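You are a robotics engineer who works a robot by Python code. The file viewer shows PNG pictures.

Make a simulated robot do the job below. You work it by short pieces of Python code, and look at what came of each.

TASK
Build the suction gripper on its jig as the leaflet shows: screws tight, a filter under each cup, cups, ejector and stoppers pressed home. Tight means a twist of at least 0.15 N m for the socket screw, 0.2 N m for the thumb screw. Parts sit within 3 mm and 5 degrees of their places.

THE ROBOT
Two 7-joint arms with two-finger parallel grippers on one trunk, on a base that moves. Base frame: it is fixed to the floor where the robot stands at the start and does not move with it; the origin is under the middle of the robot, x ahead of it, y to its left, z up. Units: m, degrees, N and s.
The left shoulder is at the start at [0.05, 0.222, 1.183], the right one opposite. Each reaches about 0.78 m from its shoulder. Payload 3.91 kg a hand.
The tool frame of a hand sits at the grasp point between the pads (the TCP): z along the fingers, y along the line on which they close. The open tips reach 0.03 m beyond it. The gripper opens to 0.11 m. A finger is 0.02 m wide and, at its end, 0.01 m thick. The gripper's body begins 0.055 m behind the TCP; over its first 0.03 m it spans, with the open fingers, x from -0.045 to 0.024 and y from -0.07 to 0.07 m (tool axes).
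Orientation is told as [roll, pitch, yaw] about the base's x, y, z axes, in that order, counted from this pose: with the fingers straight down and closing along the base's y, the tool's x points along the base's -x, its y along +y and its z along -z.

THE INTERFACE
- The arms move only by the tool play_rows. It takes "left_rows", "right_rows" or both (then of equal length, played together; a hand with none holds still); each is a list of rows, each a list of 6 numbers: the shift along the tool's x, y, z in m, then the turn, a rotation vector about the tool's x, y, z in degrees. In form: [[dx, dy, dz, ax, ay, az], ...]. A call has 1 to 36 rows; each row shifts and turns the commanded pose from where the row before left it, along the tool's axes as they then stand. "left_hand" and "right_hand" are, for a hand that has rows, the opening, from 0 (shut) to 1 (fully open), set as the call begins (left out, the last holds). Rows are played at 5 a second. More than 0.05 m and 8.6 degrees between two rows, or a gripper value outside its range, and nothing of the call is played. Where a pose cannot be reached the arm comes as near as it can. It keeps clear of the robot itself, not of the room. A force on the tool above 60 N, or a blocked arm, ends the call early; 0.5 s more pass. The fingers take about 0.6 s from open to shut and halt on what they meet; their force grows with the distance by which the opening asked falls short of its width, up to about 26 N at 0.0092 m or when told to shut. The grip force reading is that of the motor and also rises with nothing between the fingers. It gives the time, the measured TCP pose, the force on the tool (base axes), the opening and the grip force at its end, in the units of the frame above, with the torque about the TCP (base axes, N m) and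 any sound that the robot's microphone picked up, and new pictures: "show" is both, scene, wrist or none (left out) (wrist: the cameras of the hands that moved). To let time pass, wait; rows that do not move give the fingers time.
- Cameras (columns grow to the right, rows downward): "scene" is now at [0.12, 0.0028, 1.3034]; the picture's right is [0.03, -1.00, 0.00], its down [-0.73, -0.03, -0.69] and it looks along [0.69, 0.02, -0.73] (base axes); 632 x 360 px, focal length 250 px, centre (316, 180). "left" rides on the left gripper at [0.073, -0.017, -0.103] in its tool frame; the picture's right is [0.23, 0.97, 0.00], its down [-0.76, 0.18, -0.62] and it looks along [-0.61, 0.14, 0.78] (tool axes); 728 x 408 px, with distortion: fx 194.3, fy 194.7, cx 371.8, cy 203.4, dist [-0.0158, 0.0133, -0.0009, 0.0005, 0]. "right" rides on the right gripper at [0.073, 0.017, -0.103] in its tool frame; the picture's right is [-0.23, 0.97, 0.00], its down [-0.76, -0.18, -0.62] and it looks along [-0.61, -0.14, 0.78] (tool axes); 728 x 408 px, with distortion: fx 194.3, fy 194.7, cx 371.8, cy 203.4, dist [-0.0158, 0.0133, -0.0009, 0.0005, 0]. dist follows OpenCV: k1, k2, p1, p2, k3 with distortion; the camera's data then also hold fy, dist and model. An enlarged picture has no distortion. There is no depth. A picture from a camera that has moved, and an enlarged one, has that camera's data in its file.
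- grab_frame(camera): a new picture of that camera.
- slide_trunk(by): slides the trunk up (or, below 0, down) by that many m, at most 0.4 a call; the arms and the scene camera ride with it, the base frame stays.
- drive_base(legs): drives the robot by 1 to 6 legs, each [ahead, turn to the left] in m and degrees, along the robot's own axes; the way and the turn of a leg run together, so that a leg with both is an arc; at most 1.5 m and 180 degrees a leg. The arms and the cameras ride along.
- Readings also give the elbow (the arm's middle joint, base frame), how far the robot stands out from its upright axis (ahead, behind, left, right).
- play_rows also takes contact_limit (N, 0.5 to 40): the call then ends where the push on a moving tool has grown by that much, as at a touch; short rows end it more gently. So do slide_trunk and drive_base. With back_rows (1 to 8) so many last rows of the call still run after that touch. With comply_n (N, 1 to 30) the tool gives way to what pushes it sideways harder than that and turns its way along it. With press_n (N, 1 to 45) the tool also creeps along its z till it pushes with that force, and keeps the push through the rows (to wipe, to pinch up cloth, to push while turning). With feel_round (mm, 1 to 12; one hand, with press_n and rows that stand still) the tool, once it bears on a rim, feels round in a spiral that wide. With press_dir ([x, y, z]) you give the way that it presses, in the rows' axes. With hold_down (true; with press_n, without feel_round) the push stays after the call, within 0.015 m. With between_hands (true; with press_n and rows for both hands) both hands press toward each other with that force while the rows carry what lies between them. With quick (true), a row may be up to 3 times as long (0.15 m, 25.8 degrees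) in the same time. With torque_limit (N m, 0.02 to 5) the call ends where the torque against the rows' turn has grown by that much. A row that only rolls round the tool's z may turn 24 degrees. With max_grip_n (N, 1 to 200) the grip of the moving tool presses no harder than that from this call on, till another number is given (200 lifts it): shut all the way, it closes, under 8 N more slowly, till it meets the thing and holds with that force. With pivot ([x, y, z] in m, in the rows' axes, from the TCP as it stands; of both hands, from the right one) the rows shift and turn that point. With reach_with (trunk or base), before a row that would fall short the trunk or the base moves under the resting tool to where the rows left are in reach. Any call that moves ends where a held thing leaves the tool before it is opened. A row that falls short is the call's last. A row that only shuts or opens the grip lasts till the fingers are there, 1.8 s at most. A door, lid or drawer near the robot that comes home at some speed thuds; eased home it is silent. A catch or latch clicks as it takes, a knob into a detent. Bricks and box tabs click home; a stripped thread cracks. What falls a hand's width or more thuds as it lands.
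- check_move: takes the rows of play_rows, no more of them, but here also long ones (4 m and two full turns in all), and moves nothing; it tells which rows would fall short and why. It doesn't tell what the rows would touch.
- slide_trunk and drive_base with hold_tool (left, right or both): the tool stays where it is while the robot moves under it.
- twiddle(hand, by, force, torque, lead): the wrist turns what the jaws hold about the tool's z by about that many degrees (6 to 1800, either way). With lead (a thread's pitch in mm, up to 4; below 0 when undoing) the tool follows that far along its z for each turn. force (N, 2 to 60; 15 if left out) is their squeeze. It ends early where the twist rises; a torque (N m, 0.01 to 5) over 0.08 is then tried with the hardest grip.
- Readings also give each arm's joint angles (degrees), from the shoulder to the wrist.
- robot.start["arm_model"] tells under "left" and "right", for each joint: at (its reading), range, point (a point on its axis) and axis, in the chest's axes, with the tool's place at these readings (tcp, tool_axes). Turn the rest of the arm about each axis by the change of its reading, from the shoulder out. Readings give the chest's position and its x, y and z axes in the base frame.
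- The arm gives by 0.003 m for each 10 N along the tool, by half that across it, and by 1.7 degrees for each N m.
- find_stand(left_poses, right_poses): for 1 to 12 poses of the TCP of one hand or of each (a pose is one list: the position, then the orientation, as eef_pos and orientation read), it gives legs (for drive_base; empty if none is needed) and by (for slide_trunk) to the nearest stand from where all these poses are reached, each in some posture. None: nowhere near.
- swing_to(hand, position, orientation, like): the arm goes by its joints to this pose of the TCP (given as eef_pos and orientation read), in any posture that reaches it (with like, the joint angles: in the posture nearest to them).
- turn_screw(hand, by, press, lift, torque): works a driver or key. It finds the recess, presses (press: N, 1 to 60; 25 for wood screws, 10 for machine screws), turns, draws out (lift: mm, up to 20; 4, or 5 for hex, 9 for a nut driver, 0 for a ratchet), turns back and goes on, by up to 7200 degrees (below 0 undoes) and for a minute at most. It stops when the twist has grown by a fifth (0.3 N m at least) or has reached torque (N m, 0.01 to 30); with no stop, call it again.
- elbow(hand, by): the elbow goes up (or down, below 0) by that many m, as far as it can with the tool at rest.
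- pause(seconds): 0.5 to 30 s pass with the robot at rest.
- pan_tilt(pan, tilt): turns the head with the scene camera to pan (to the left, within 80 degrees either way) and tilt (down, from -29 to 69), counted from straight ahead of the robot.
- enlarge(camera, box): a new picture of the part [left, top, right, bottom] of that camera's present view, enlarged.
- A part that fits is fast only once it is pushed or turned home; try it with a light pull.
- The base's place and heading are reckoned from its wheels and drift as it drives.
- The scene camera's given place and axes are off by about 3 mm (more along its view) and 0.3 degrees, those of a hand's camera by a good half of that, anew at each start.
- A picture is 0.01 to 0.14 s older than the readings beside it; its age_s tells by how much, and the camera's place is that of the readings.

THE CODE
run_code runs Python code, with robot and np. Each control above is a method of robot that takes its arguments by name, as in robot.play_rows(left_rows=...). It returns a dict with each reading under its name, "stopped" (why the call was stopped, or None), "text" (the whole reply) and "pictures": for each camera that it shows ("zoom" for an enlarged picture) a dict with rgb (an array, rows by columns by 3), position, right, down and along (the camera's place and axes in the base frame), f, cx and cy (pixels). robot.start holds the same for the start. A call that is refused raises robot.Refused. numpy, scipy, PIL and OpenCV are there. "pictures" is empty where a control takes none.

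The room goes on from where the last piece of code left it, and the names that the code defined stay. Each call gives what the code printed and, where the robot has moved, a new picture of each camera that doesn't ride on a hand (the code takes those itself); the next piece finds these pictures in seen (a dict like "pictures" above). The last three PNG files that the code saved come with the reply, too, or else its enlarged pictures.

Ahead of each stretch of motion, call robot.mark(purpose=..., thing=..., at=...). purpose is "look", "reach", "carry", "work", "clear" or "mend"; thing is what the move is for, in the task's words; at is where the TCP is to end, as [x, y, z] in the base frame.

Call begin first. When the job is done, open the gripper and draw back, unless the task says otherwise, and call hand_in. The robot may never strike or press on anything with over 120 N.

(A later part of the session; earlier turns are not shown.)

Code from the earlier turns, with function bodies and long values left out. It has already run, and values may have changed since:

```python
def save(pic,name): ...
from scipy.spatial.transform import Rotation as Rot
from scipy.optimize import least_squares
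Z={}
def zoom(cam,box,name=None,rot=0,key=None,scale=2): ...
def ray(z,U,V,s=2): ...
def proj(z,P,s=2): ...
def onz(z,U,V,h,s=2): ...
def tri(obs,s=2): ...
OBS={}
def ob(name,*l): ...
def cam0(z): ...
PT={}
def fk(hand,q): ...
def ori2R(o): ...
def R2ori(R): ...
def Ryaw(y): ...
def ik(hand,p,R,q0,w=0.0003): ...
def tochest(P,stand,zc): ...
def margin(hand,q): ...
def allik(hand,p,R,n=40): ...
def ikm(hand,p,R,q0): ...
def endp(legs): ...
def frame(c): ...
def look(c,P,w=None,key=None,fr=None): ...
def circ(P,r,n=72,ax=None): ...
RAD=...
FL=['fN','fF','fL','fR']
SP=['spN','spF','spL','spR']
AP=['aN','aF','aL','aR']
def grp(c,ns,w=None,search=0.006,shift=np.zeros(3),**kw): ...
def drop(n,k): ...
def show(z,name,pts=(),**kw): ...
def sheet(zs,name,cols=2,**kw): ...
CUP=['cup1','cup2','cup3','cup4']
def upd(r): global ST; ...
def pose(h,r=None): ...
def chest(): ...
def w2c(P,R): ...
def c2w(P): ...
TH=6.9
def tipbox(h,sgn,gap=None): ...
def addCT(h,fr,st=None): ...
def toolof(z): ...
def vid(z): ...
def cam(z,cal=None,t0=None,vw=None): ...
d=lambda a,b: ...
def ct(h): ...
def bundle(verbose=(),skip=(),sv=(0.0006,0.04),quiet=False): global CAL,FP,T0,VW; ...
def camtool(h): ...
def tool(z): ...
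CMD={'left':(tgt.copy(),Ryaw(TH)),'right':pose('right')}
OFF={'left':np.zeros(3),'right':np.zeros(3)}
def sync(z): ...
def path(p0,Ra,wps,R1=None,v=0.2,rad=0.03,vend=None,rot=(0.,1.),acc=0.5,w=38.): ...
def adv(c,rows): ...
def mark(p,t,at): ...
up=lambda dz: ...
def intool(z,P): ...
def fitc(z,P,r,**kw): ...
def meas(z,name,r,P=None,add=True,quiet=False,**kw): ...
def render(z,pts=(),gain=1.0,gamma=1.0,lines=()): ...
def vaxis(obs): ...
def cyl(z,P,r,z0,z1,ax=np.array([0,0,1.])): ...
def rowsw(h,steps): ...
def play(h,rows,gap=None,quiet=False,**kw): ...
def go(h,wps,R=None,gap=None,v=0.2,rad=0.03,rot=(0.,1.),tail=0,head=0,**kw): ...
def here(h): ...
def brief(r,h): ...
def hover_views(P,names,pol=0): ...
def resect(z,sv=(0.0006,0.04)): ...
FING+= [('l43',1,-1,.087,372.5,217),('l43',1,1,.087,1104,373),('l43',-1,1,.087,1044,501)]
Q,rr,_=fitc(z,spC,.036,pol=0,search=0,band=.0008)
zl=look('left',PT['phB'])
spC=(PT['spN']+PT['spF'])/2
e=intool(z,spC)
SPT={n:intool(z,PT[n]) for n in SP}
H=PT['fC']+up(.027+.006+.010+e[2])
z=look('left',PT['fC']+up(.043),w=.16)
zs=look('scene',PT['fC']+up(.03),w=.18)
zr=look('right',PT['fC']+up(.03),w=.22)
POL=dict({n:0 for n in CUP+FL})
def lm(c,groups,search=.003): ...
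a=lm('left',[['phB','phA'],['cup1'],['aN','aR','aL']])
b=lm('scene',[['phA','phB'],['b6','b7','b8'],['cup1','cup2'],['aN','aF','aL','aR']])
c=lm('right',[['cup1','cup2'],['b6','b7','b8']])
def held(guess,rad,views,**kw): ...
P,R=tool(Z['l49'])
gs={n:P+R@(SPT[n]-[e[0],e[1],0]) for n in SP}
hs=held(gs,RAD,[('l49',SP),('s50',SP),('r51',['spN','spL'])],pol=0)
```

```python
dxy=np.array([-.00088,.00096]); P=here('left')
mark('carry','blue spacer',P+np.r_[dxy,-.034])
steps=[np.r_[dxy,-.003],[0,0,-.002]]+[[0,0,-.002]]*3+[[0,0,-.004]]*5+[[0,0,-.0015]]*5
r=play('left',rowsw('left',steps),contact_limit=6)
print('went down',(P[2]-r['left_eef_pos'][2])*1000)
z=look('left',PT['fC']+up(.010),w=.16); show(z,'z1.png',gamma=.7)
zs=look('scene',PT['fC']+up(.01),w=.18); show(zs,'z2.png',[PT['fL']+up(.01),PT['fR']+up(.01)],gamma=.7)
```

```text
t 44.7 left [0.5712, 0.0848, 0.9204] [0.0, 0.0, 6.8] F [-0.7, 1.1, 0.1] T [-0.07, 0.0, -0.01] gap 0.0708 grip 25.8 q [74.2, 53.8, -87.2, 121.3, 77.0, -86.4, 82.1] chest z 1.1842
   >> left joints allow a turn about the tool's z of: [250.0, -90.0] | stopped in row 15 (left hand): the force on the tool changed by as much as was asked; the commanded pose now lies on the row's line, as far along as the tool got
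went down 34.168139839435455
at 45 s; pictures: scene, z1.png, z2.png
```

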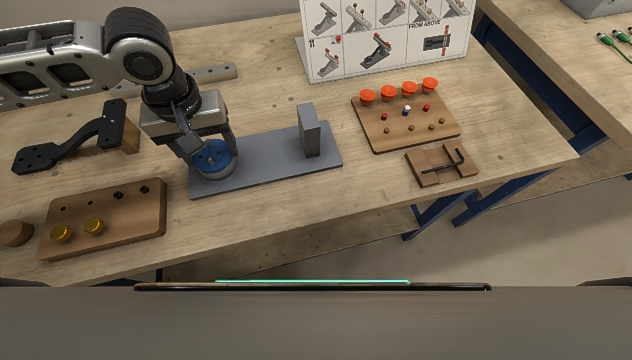

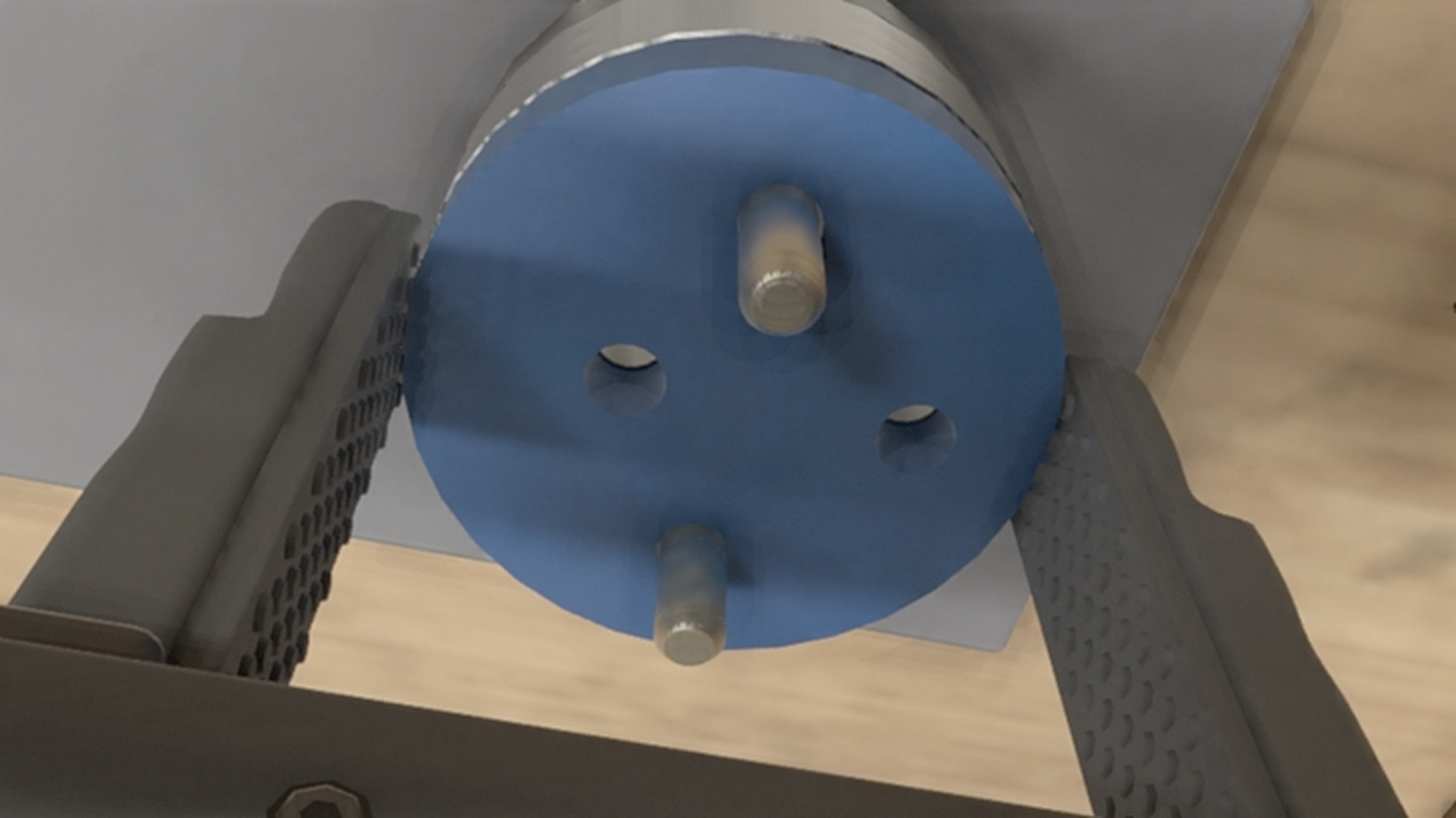

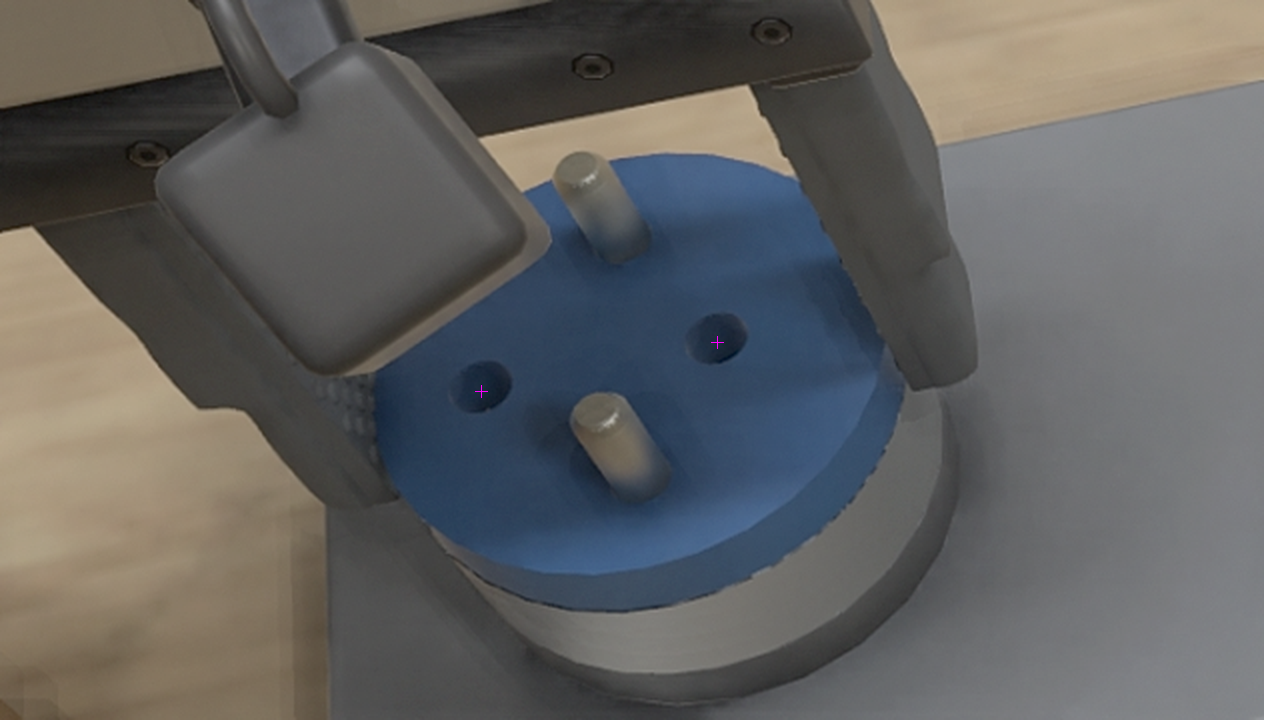

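```python
aC=(PT['aN']+PT['aF'])/2; hC=(PT['hN']+PT['hF'])/2
ua=(hC-aC); ua[2]=0; ua/=np.linalg.norm(ua); va=np.array([-ua[1],ua[0],0]); ya=np.degrees(np.arctan2(va[1],va[0]))
BL=lambda P:(np.array([(P-aC)@ua,(P-aC)@va,(P-aC)[2]])*1000).round(1)
BW=lambda u,v,w:aC+ua*u/1000+va*v/1000+up(w/1000)
print(aC,ya,[(n,BL(PT[n])) for n in AP+['hN','hF','studN','studF']])
z=Z['l0_a']
print('junction',BL(onz(z,947,318,aC[2]+.001)),BL(onz(z,908,428,aC[2]+.001)))
def onv(z,U,V,v):
    p,d=ray(z,U,V); return p+d*((aC+va*v-p)@va)/(d@va)
z=Z['s0_a']
for w in (.0135,):
    print('near top',[BL(onv(z,*p,-w)).tolist() for p in [(373,514),(440,506),(520,472),(620,405),(720,345),(810,305),(897,288)]])
    print('far top',[BL(onv(z,*p,w)).tolist() for p in [(410,424),(480,411),(560,381),(660,320),(780,244),(860,214),(924,205)]])
    print('near bottom',[BL(onv(z,*p,-w)).tolist() for p in [(418,547),(500,526),(600,470),(700,403),(800,350),(880,335)]])
print('plate',[BL(onz(z,*p,aC[2])).tolist() for p in [(50,552),(82,579),(328,565),(395,529),(418,388),(186,401),(122,428)]])
print('head',[BL(onz(z,*p,hC[2])).tolist() for p in [(866,391),(883,405),(1018,400),(1043,384),(1115,99),(1101,91),(982,95),(958,110)]])
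print('post top',[onz(Z['s0_post'],*p,0.9455).round(4).tolist() for p in [(588,245),(719,238),(657,80),(534,87)]])
```

```text
[0.6372 0.4566 0.8652] 6.90131333848771 [('aN', array([  0., -21.,   0.])), ('aF', array([-0., 21., -0.])), ('aL', array([-21.,   0.,  -0.])), ('aR', array([12., -0.,  0.])), ('hN', array([185.2, -46.1,  55.1])), ('hF', array([185.1,  46.1,  55. ])), ('studN', array([193.2,  -8.5,  61.9])), ('studF', array([177.6,   7.1,  62.1]))]
junction [ 34.6 -15.7   1. ] [34.7 16.6  1. ]
near top [[33.2, -13.5, -1.0], [48.4, -13.5, 0.3], [69.3, -13.5, 8.6], [97.4, -13.5, 25.5], [123.9, -13.5, 40.1], [146.1, -13.5, 49.3], [165.5, -13.5, 52.5]]
far top [[35.0, 13.5, 3.3], [51.8, 13.5, 5.9], [72.6, 13.5, 13.1], [100.4, 13.5, 28.5], [133.1, 13.5, 47.0], [152.6, 13.5, 53.7], [166.9, 13.5, 55.2]]
near bottom [[38.9, -13.5, -11.2], [59.1, -13.5, -6.4], [86.6, -13.5, 7.9], [114.4, -13.5, 24.9], [140.2, -13.5, 37.7], [158.2, -13.5, 40.5]]
plate [[-33.8, -21.8, 0.0], [-23.2, -31.9, 0.0], [29.5, -31.9, 0.0], [40.6, -20.5, 0.0], [30.1, 31.7, 0.0], [-22.9, 31.5, 0.0], [-34.2, 22.4, 0.0]]
head [[167.6, -53.0, 55.1], [172.0, -58.1, 55.1], [199.4, -58.9, 55.1], [203.6, -53.9, 55.1], [202.8, 53.0, 55.1], [199.0, 56.7, 55.1], [171.8, 57.5, 55.1], [167.4, 51.6, 55.1]]
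post top [[0.5702, -0.0886, 0.9455], [0.5736, -0.1179, 0.9455], [0.6332, -0.1109, 0.9455], [0.6294, -0.0814, 0.9455]]
at 45 s; pictures: none, as the robot has not moved
```

```python
P=here('left'); G=BW(100,0,36); YB=ya-90
mark('clear','blue spacer',P+up(.03)); play('left',[[0]*6],gap=.084,quiet=True)
mark('reach','black bracket',G)
rows=path(CMD['left'][0],CMD['left'][1],[P+up(.07)-OFF['left'],np.r_[G[:2],P[2]+.07]-OFF['left'],G-OFF['left']],Ryaw(YB),rad=[.04,.04],rot=(.08,.85))
print(len(rows),robot.check_move(left_rows=rows)['text'])
play('left',rows)
z=grp('left',AP,search=.003); a=lm('left',[['phA','phB']]); sync(z); print(intool(z,G)*1000)
save(frame('left'),'z1.png'); sheet([z]+a,'z2.png',gamma=.6)
```

```text
19 every row is in reach
t 49.5 left [0.6485, 0.3575, 0.9015] [-0.1, -0.1, -82.9] F [0.6, 0.4, -0.3] T [0.0, 0.0, -0.03] gap 0.0839 grip 0.0 q [71.1, 78.4, -85.4, 90.0, 86.3, -76.1, -63.4] chest z 1.1857
   >> left joints allow a turn about the tool's z of: [100.0, -230.0]
aN l63 d [-0.34  2.18] r 4.23 e 0.09 REJECTED
aF l63 d [-1.48 -2.24] r 4.29 e 0.02 REJECTED
aL l63 d [-2.93  2.69] r 4.18 e 0.10 REJECTED
aR l63 d [-1.39 -2.26] r 4.43 e 0.01 
phA l64 d [-1.08 -2.17] r 4.49 e 0.01 REJECTED
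phB l64 d [-1.07 -2.11] r 4.47 e 0.02 
resect l64 2 pts, max res 0.6 [ 1.95 -1.08 -1.21]
tool [0.649  0.3574 0.9012] [ -0.03  -0.08 -82.84] off mm [-0.18 -0.29  1.44] cmd ori [  0.    0.  -83.1]
[-0.134   0.2041 -0.0524]
at 49 s; pictures: scene, z1.png, z2.png
```

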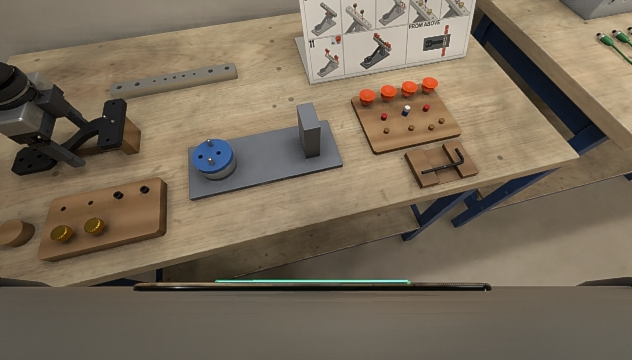

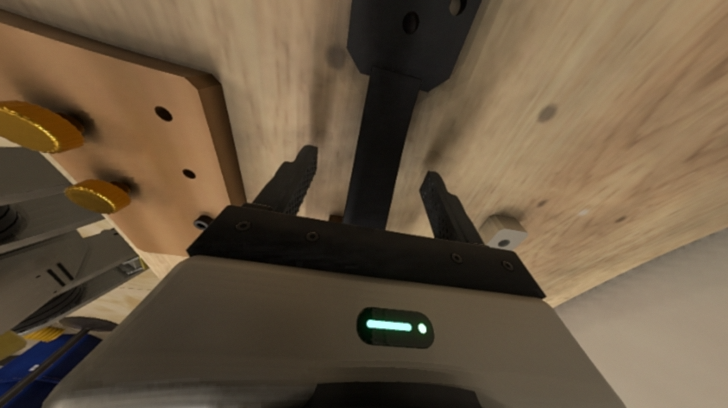

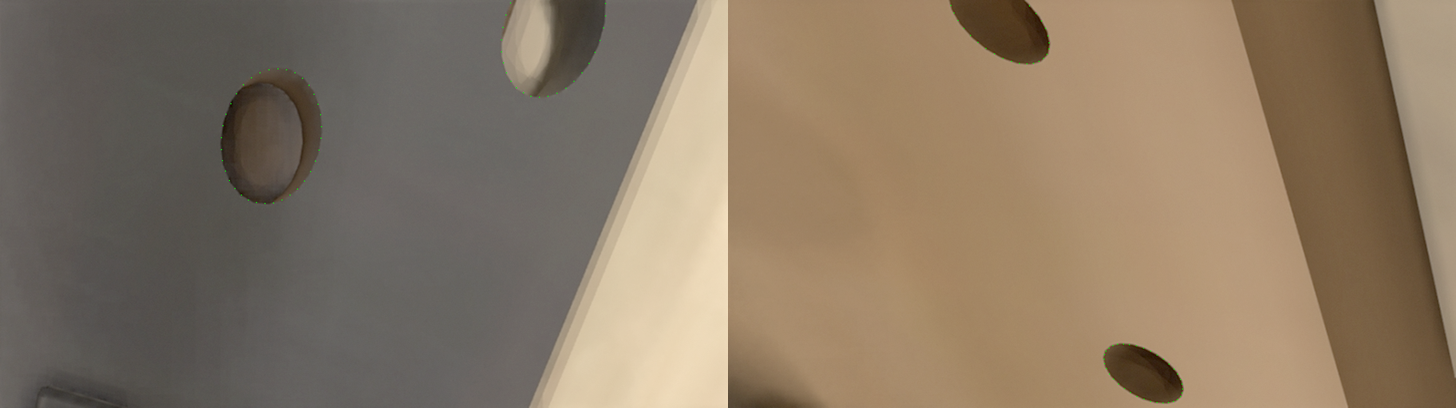

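```python
BT={n:intool(z,PT[n]) for n in AP+['hN','hF','studN','studF']}; print({n:(v*1000).round(1).tolist() for n,v in BT.items()})
play('left',[[0]*6]*3,gap=0)
P=here('left'); H=P+np.r_[(PT['fC']-aC)[:2],PT['fC'][2]+.027+.006+.010-aC[2]]
mark('carry','black bracket',H)
go('left',[P+up(.082),np.r_[H[:2],P[2]+.082],H],v=.17,rad=[.03,.014],tail=2)
save(frame('left'),'z1.png')
zs=look('scene',PT['fC']+up(.03),w=.18); zr=look('right',PT['fC']+up(.03),w=.22); show(zs,'z2.png',gamma=.6); show(zr,'z3.png',gamma=.6); print(zs['key'],zr['key'])
```

```text
{'aN': [100.0, -20.4, 35.8], 'aF': [99.8, 21.7, 35.8], 'aL': [120.9, 0.8, 35.8], 'aR': [87.9, 0.6, 35.8], 'hN': [-85.2, -46.3, -19.1], 'hF': [-85.5, 45.9, -19.0], 'studN': [-93.4, -8.7, -25.8], 'studF': [-77.8, 6.9, -26.0]}
t 50.6 left [0.6485, 0.3575, 0.9013] [0.0, -0.1, -82.9] F [0.1, 0.7, 0.2] T [-0.03, -0.04, -0.01] gap 0.0318 grip 26.1 q [71.1, 78.4, -85.3, 90.0, 86.2, -76.1, -63.4] chest z 1.1856
   >> left joints allow a turn about the tool's z of: [100.0, -230.0]
t 54.5 left [0.5825, -0.0145, 0.9665] [-0.1, -0.1, -82.9] F [-0.2, -0.4, -3.6] T [0.01, 0.0, 0.03] gap 0.0318 grip 26.6 q [80.4, 34.0, -84.4, 111.8, 82.7, -93.0, 2.0] chest z 1.1859
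   >> left joints allow a turn about the tool's z of: [170.0, -170.0]
s65 r66
at 55 s; pictures: scene, z1.png, z2.png, z3.png
```

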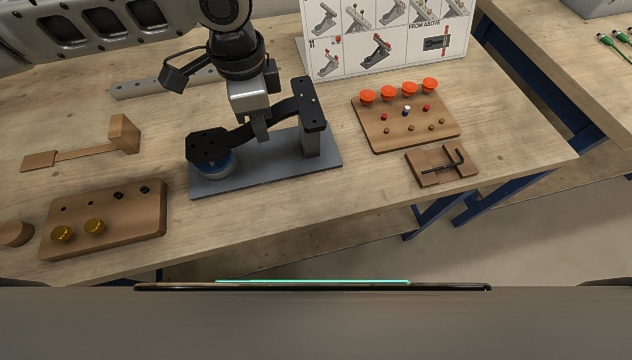

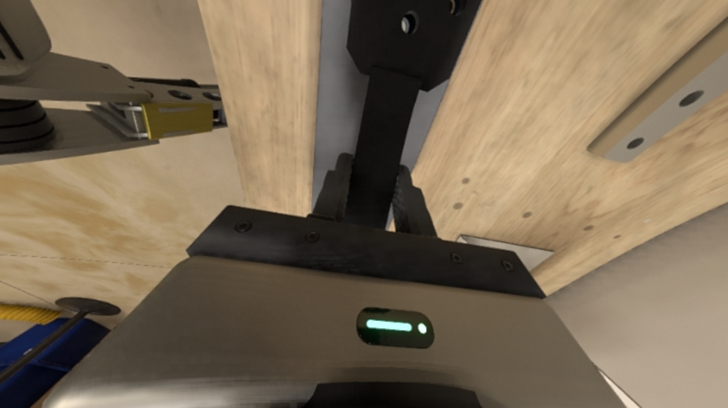

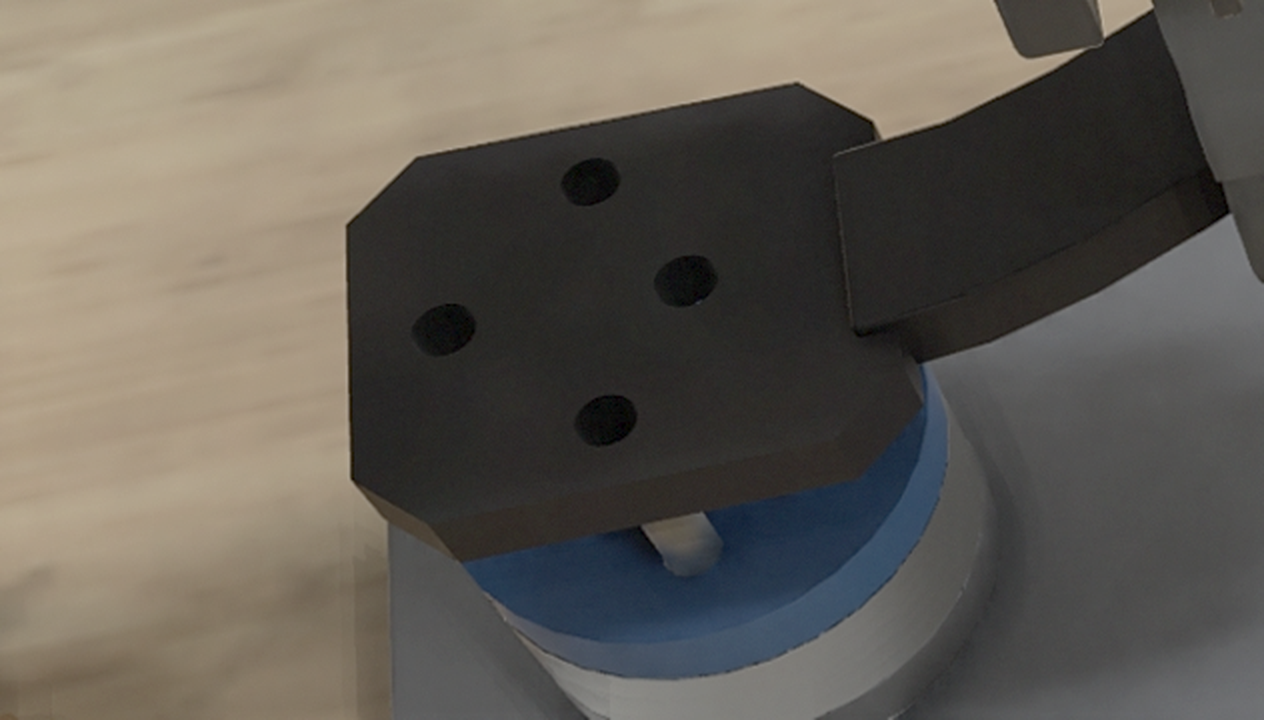

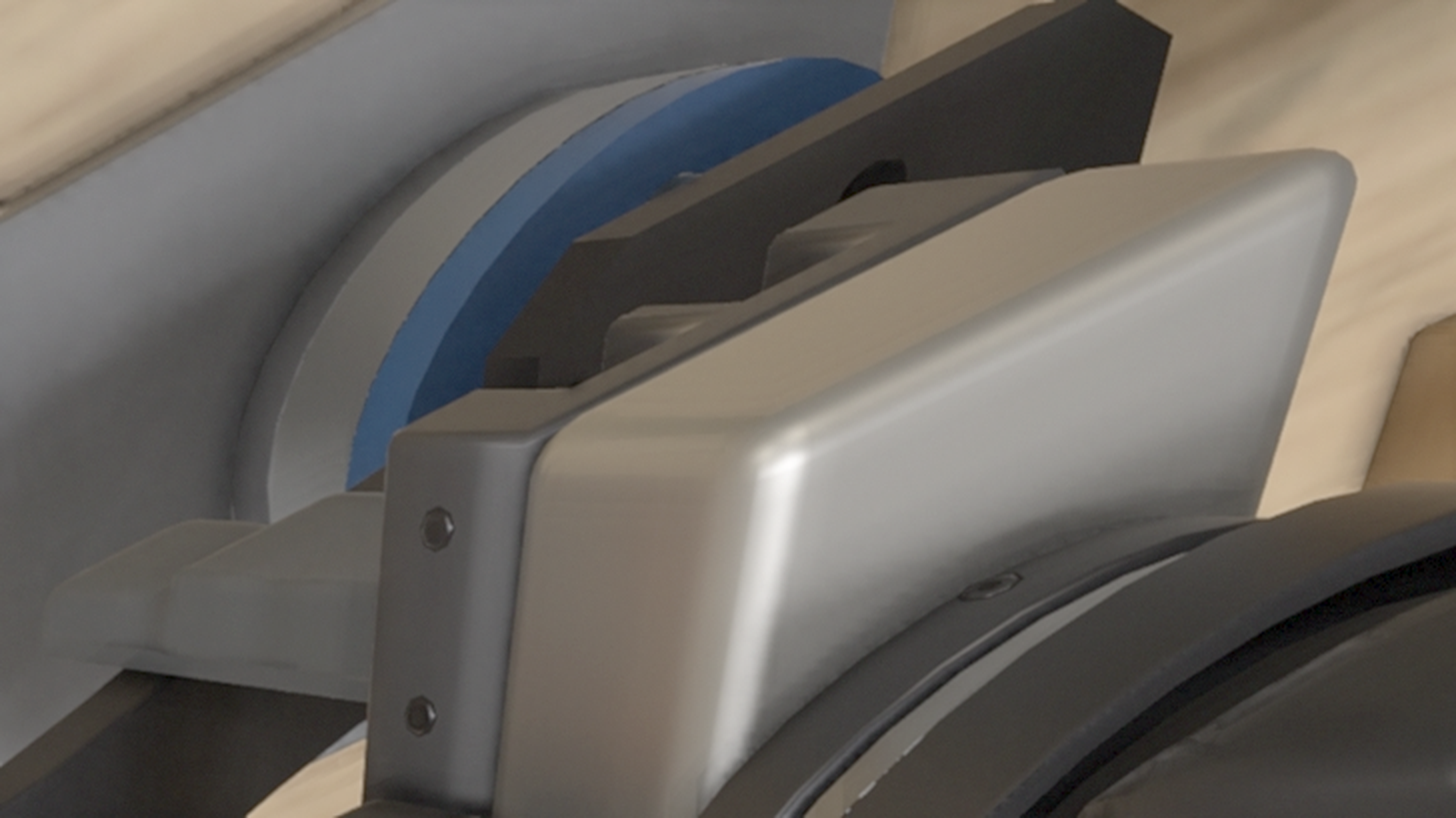

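```python
a=lm('left',[['b8','b7']]); b=lm('scene',[['phA','phB'],['b0','b1'],['cup1','cup2']]); c=lm('right',[['cup1','cup2'],['cup3','cup4']])
sync(a[0]); P,R=tool(a[0]); gs={n:P+R@BT[n] for n in BT}
def seen_(c,ns,gs,w=None,z=None,**kw):
    z=z or look(c,np.mean([gs[n] for n in ns],0),w=w); o=[]
    for n in ns:
        Q,rr,e=fitc(z,gs[n],RAD[n],**{'search':.002,'band':.0005,**kw}); ok=abs(rr-RAD[n])<.0003 and e<.13
        print(n,z['key'],((Q-gs[n])[:2]*1000).round(2),'r %.2f e %.2f'%(rr*1000,e),'' if ok else 'REJ')
        if ok: o.append((n,z['key'],*proj(z,Q)))
    return o,z
def rigid(model,obs,prior=(0.003,1.0)):
    c=np.mean(list(model.values()),0)
    T=lambda x,P:Rot.from_rotvec(x[3:]).apply(P-c)+c+x[:3]
    def f(x):
        r=[x/np.r_[[prior[0]]*3,np.radians([prior[1]]*3)]]
        for n,k,U,V in obs:
            z=Z[k]; p,R=cam(z); q=(T(x,model[n])-p)@R; r.append((q[:2]-np.array([U/2-z['cx'],V/2-z['cy']])/z['f']*q[2])/0.00012)
        return np.concatenate(r)
    s=least_squares(f,np.zeros(6),x_scale=1e-3,loss='soft_l1',f_scale=2); print('rigid: shift',(s.x[:3]*1000).round(2),'turn',np.degrees(s.x[3:]).round(2),'res mm',(s.fun[6:]*.12).round(2))
    return {n:T(s.x,P) for n,P in model.items()}
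RAD.update(hN=.00305,hF=.00305)
o1,z1=seen_('scene',AP,gs,z=Z['s65']); o2,z2=seen_('scene',['hN','hF'],gs,w=.26); o3,z3=seen_('right',['hN'],gs); o5,z5=seen_('right',['hF'],gs); o4,z4=seen_('left',['aR'],gs,pol=0)
M=rigid(gs,o1+o2+o3+o4+o5)
for n,m in zip(AP,FL): print(n,(PT[m]-M[n])*1000)
print('head above plate',((M['hN']+M['hF'])/2-(M['aN']+M['aF'])/2)*1000, (M['hN']-M['hF'])[2]*1000)
sheet(a+[z1,z2,z3,z4,z5],'z1.png',gamma=.6)
```

```text
b8 l67 d [-0.3  0.3] r 6.11 e 0.03 
b7 l67 d [-0.36  0.33] r 6.12 e 0.02 
resect l67 2 pts, max res 0.3 [0.09 0.29 0.17]
phA s68 d [0.2  0.07] r 4.45 e 0.04 
phB s68 d [0.21 0.04] r 4.46 e 0.04 
b0 s69 d [0.07 0.12] r 6.03 e 0.09 
b1 s69 d [0.03 0.11] r 6.04 e 0.08 
cup1 s70 d [-0.09  0.24] r 17.42 e 0.05 
cup2 s70 d [-0.13  0.26] r 17.40 e 0.05 
resect s70 6 pts, max res 0.4 [ 0.09  0.03 -0.26]
cup1 r71 d [-0.2   0.05] r 17.47 e 0.05 
cup2 r71 d [-0.14  0.  ] r 17.49 e 0.04 
cup3 r72 d [-0.26 -0.03] r 17.49 e 0.05 
cup4 r72 d [-0.33 -0.03] r 17.48 e 0.06 
resect r72 4 pts, max res 0.4 [0.06 0.11 0.14]
tool [ 0.5847 -0.0135  0.9672] [ -0.07  -0.02 -82.89] off mm [ 1.6  -0.22  0.25] cmd ori [  0.    0.  -83.1]
aN s65 [0.21 0.08] r 4.16 e 0.07 
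aF s65 [0.2  0.13] r 4.16 e 0.08 
aL s65 [0.17 0.11] r 4.36 e 0.08 
aR s65 [0.27 0.11] r 4.35 e 0.10 
hN s73 [ 0.59 -0.14] r 3.04 e 0.06 
hF s73 [ 0.79 -0.11] r 2.96 e 0.09 
hN r74 [0.19 0.5 ] r 3.08 e 0.03 
hF r75 [0.28 0.52] r 2.99 e 0.06 
aR l76 [-0.17  0.05] r 4.50 e 0.01 
rigid: shift [-0.2  -0.04  0.72] turn [-0.12  0.02  0.  ] res mm [-0.06  0.03 -0.   -0.02 -0.04  0.01 -0.02  0.03 -0.06 -0.02 -0.08 -0.02 -0.05 -0.08 -0.02  0.11 -0.07  0.07]
aN [ -1.6055   0.0151 -42.4941]
aF [ -1.6306  -0.0354 -42.388 ]
aL [ -1.6337  -0.0091 -42.3999]
aR [ -1.5812   0.0426 -42.4779]
head above plate [  22.1762 -183.7824   55.2684] 0.279027285471134
at 55 s; pictures: z1.png
```

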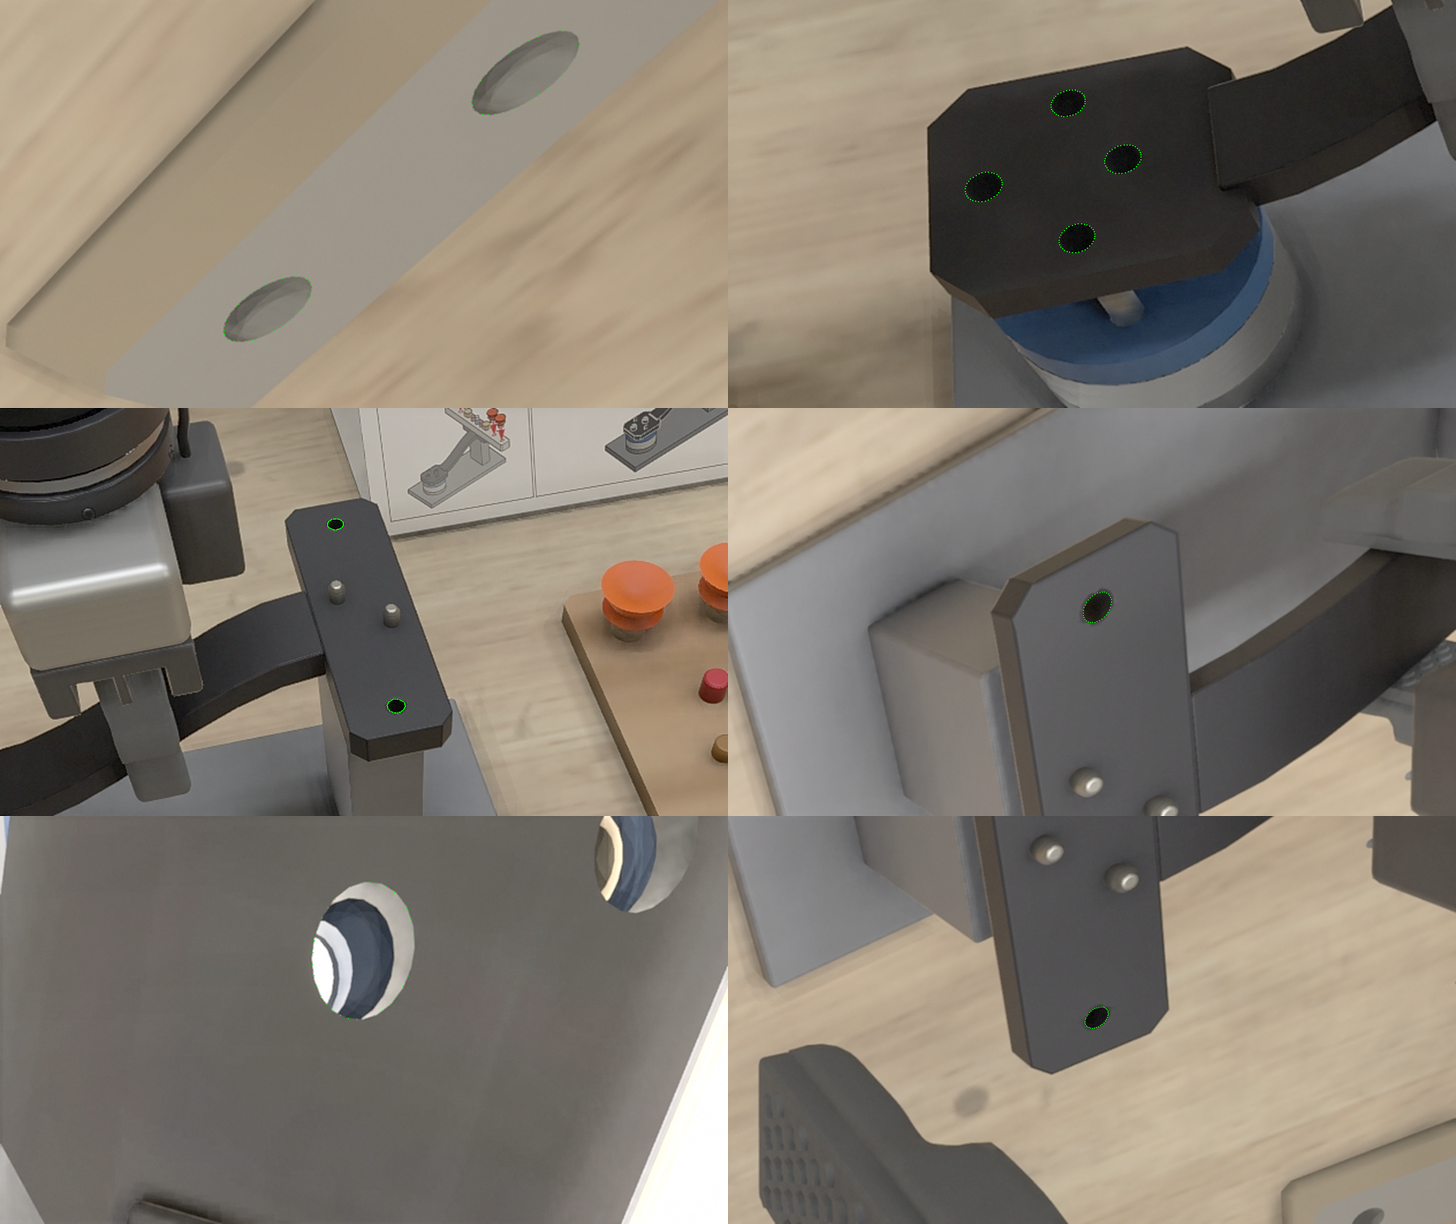

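```python
dxy=np.array([-.0016,0.0]); P=here('left')
mark('carry','black bracket',P+np.r_[dxy,-.0225])
steps=[np.r_[dxy,-.002],[0,0,-.0015]]+[[0,0,-.0015]]*3+[[0,0,-.003]]*4+[[0,0,-.0012]]*6
r=play('left',rowsw('left',steps),contact_limit=6)
print('went down',(P[2]-r['left_eef_pos'][2])*1000)
zs=look('scene',PT['fC']+up(.015),w=.18); show(zs,'z1.png',[PT['fL']+up(.02),PT['fR']+up(.02)],gamma=.6)
zr=look('right',(M['hN']+M['hF'])/2-up(.035),w=.24); show(zr,'z2.png',gamma=.6)
```

```text
t 58.1 left [0.5808, -0.0144, 0.9447] [0.0, -0.1, -82.9] F [0.2, 0.4, -2.7] T [0.04, -0.01, -0.04] gap 0.0318 grip 26.6 q [77.9, 34.0, -86.0, 111.6, 79.7, -91.0, 1.9] chest z 1.1858
   >> left joints allow a turn about the tool's z of: [170.0, -180.0] | stopped in row 15 (left hand): the force on the tool changed by as much as was asked; the commanded pose now lies on the row's line, as far along as the tool got
went down 22.455741692390617
at 58 s; pictures: scene, z1.png, z2.png
```

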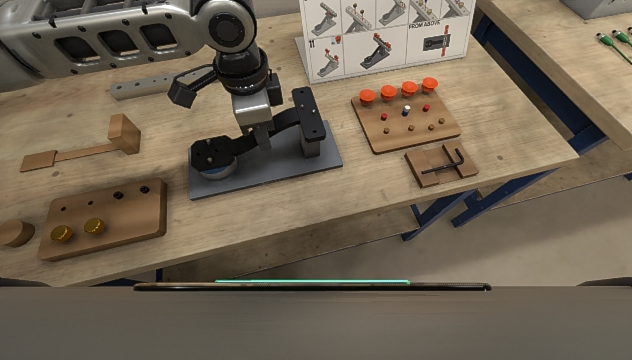

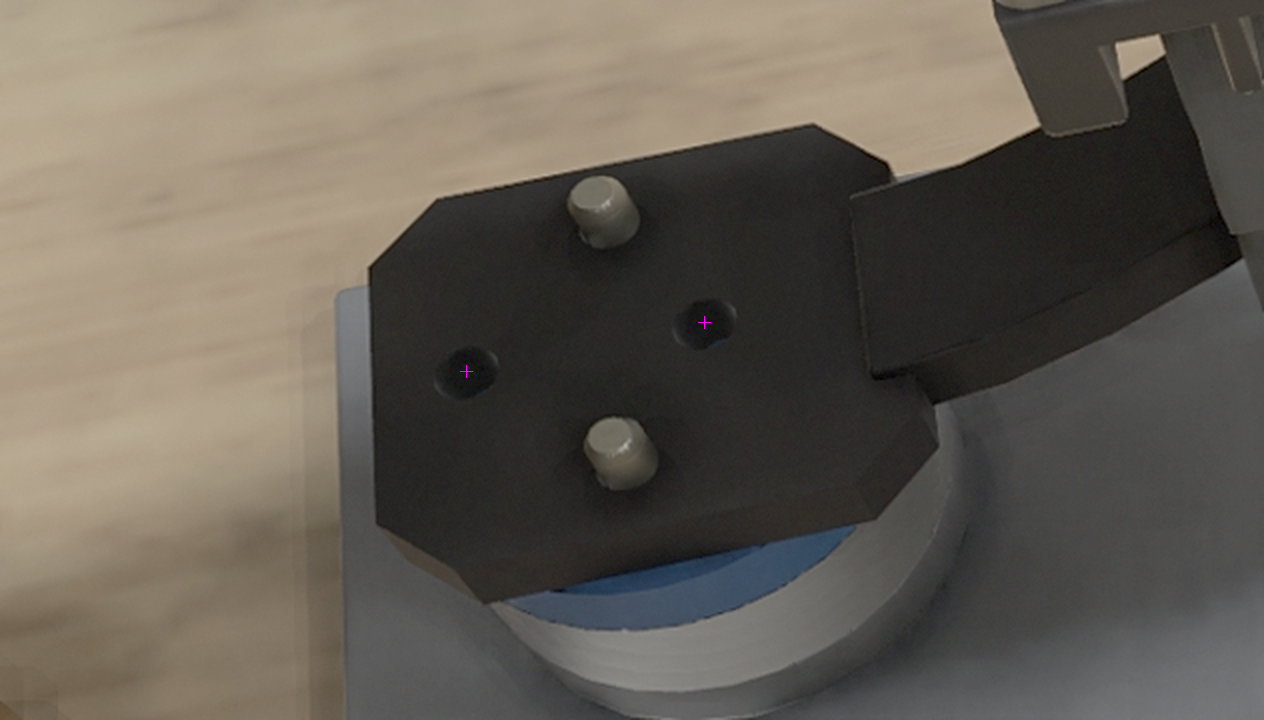

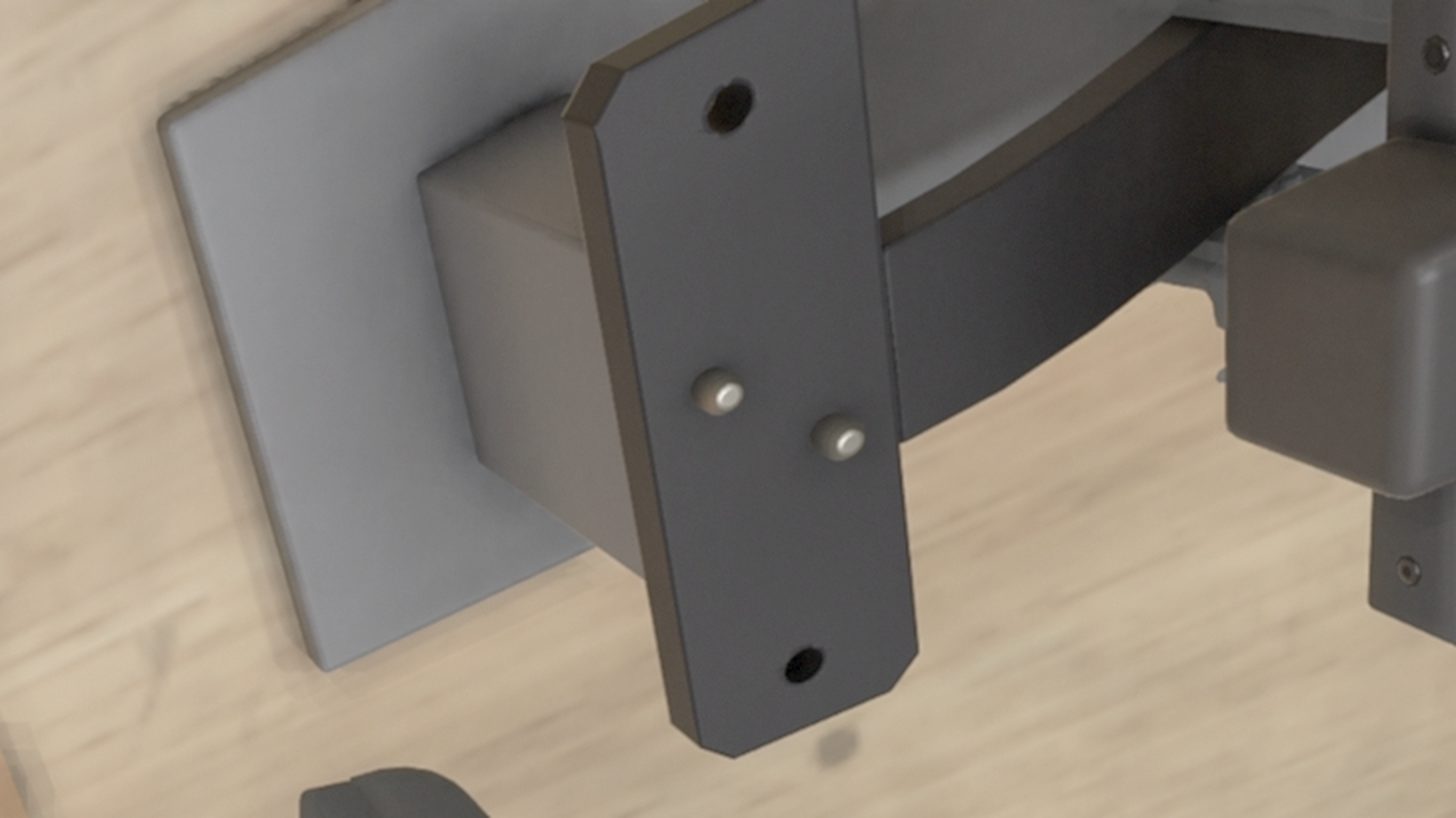

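```python
P=here('left'); G=PT['scrB']+up(.030-.0068+.001)
mark('clear','black bracket',P+up(.04)); play('left',[[0]*6],gap=.044,quiet=True)
mark('reach','first socket screw',G)
OFF['left']=np.array([0.0,0.0,0.0012])
go('left',[P+up(.055),np.r_[G[:2],P[2]+.04],G],R=TH,rad=[.025,.035],rot=(.1,.85))
z=look('left',PT['scrB']); meas(z,'scrB',.0037,search=.003,band=.0004); a=lm('left',[['phB'],['phA']]); sync(z); e=intool(z,PT['scrB']); print(e*1000)
show(z,'z1.png',gamma=.6)
# the seated bracket, as new landmarks
for n,m in (('pL','fL'),('pR','fR')): PT[n]=PT[m]+up(.02); RAD[n]=.0044
for n in ('hN','hF'): PT['j'+n]=M[n]+[-.0016,0,-.0225]; RAD['j'+n]=.00305
b=lm('scene',[['phA','cup1'][1:],['b6','b7','b8'],['pL','pR'],['jhN'],['jhF']],search=.002); c=lm('right',[['cup1','cup2'],['b7','b8'],['pL','pR'],['jhN'],['jhF']],search=.002)
sheet(b[2:]+c[2:],'z2.png',gamma=.6)
```

```text
t 62.8 left [0.5238, 0.2107, 0.905] [0.1, 0.2, 7.1] F [-1.7, 0.4, 0.7] T [-0.01, 0.04, -0.01] gap 0.0437 grip 0.1 q [63.4, 81.9, -82.8, 130.8, 74.6, -78.2, 64.9] chest z 1.1859
   >> left joints allow a turn about the tool's z of: [230.0, -100.0]
scrB l79 d [ 0.42 -0.81] r 3.37 e 0.09 
phB l80 d [ 0.52 -0.44] r 4.50 e 0.02 
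phA l81 d [ 0.54 -0.3 ] r 4.50 e 0.02 
resect l81 3 pts, max res 0.7 [ 0.86 -0.21  0.31]
tool [0.5258 0.2113 0.9054] [0.07 0.33 7.01] off mm [0.18 0.23 0.26] cmd ori [0.  0.  6.9]
[ 0.0691 -0.2362 23.256 ]
cup1 s82 d [-0.11  0.2 ] r 17.41 e 0.05 
b6 s83 d [-0.05  0.09] r 3.21 e 0.08 
b7 s83 d [-0.04  0.1 ] r 6.04 e 0.07 
b8 s83 d [-0.03  0.05] r 6.02 e 0.06 
pL s84 d [-0.14  0.03] r 4.31 e 0.08 
pR s84 d [-0.1   0.03] r 4.31 e 0.07 
jhN s85 d [-0.09  0.14] r 3.08 e 0.04 
jhF s86 d [-0.15  0.09] r 3.02 e 0.05 
resect s86 8 pts, max res 0.3 [ 0.06 -0.13 -0.13]
cup1 r87 d [-0.13 -0.09] r 17.50 e 0.04 
cup2 r87 d [-0.06 -0.16] r 17.48 e 0.05 
b7 r88 d [-0.04  0.03] r 5.99 e 0.09 
b8 r88 d [-0.09 -0.01] r 5.96 e 0.10 
pL r89 d [-0.33  0.21] r 4.32 e 0.06 
pR r89 d [-0.31  0.21] r 4.33 e 0.06 
jhN r90 d [-0.09  0.13] r 3.07 e 0.05 
jhF r91 d [-0.27  0.11] r 2.96 e 0.04 
resect r91 8 pts, max res 1.0 [ 0.08 -0.11  0.53]
at 63 s; pictures: scene, z1.png, z2.png
```

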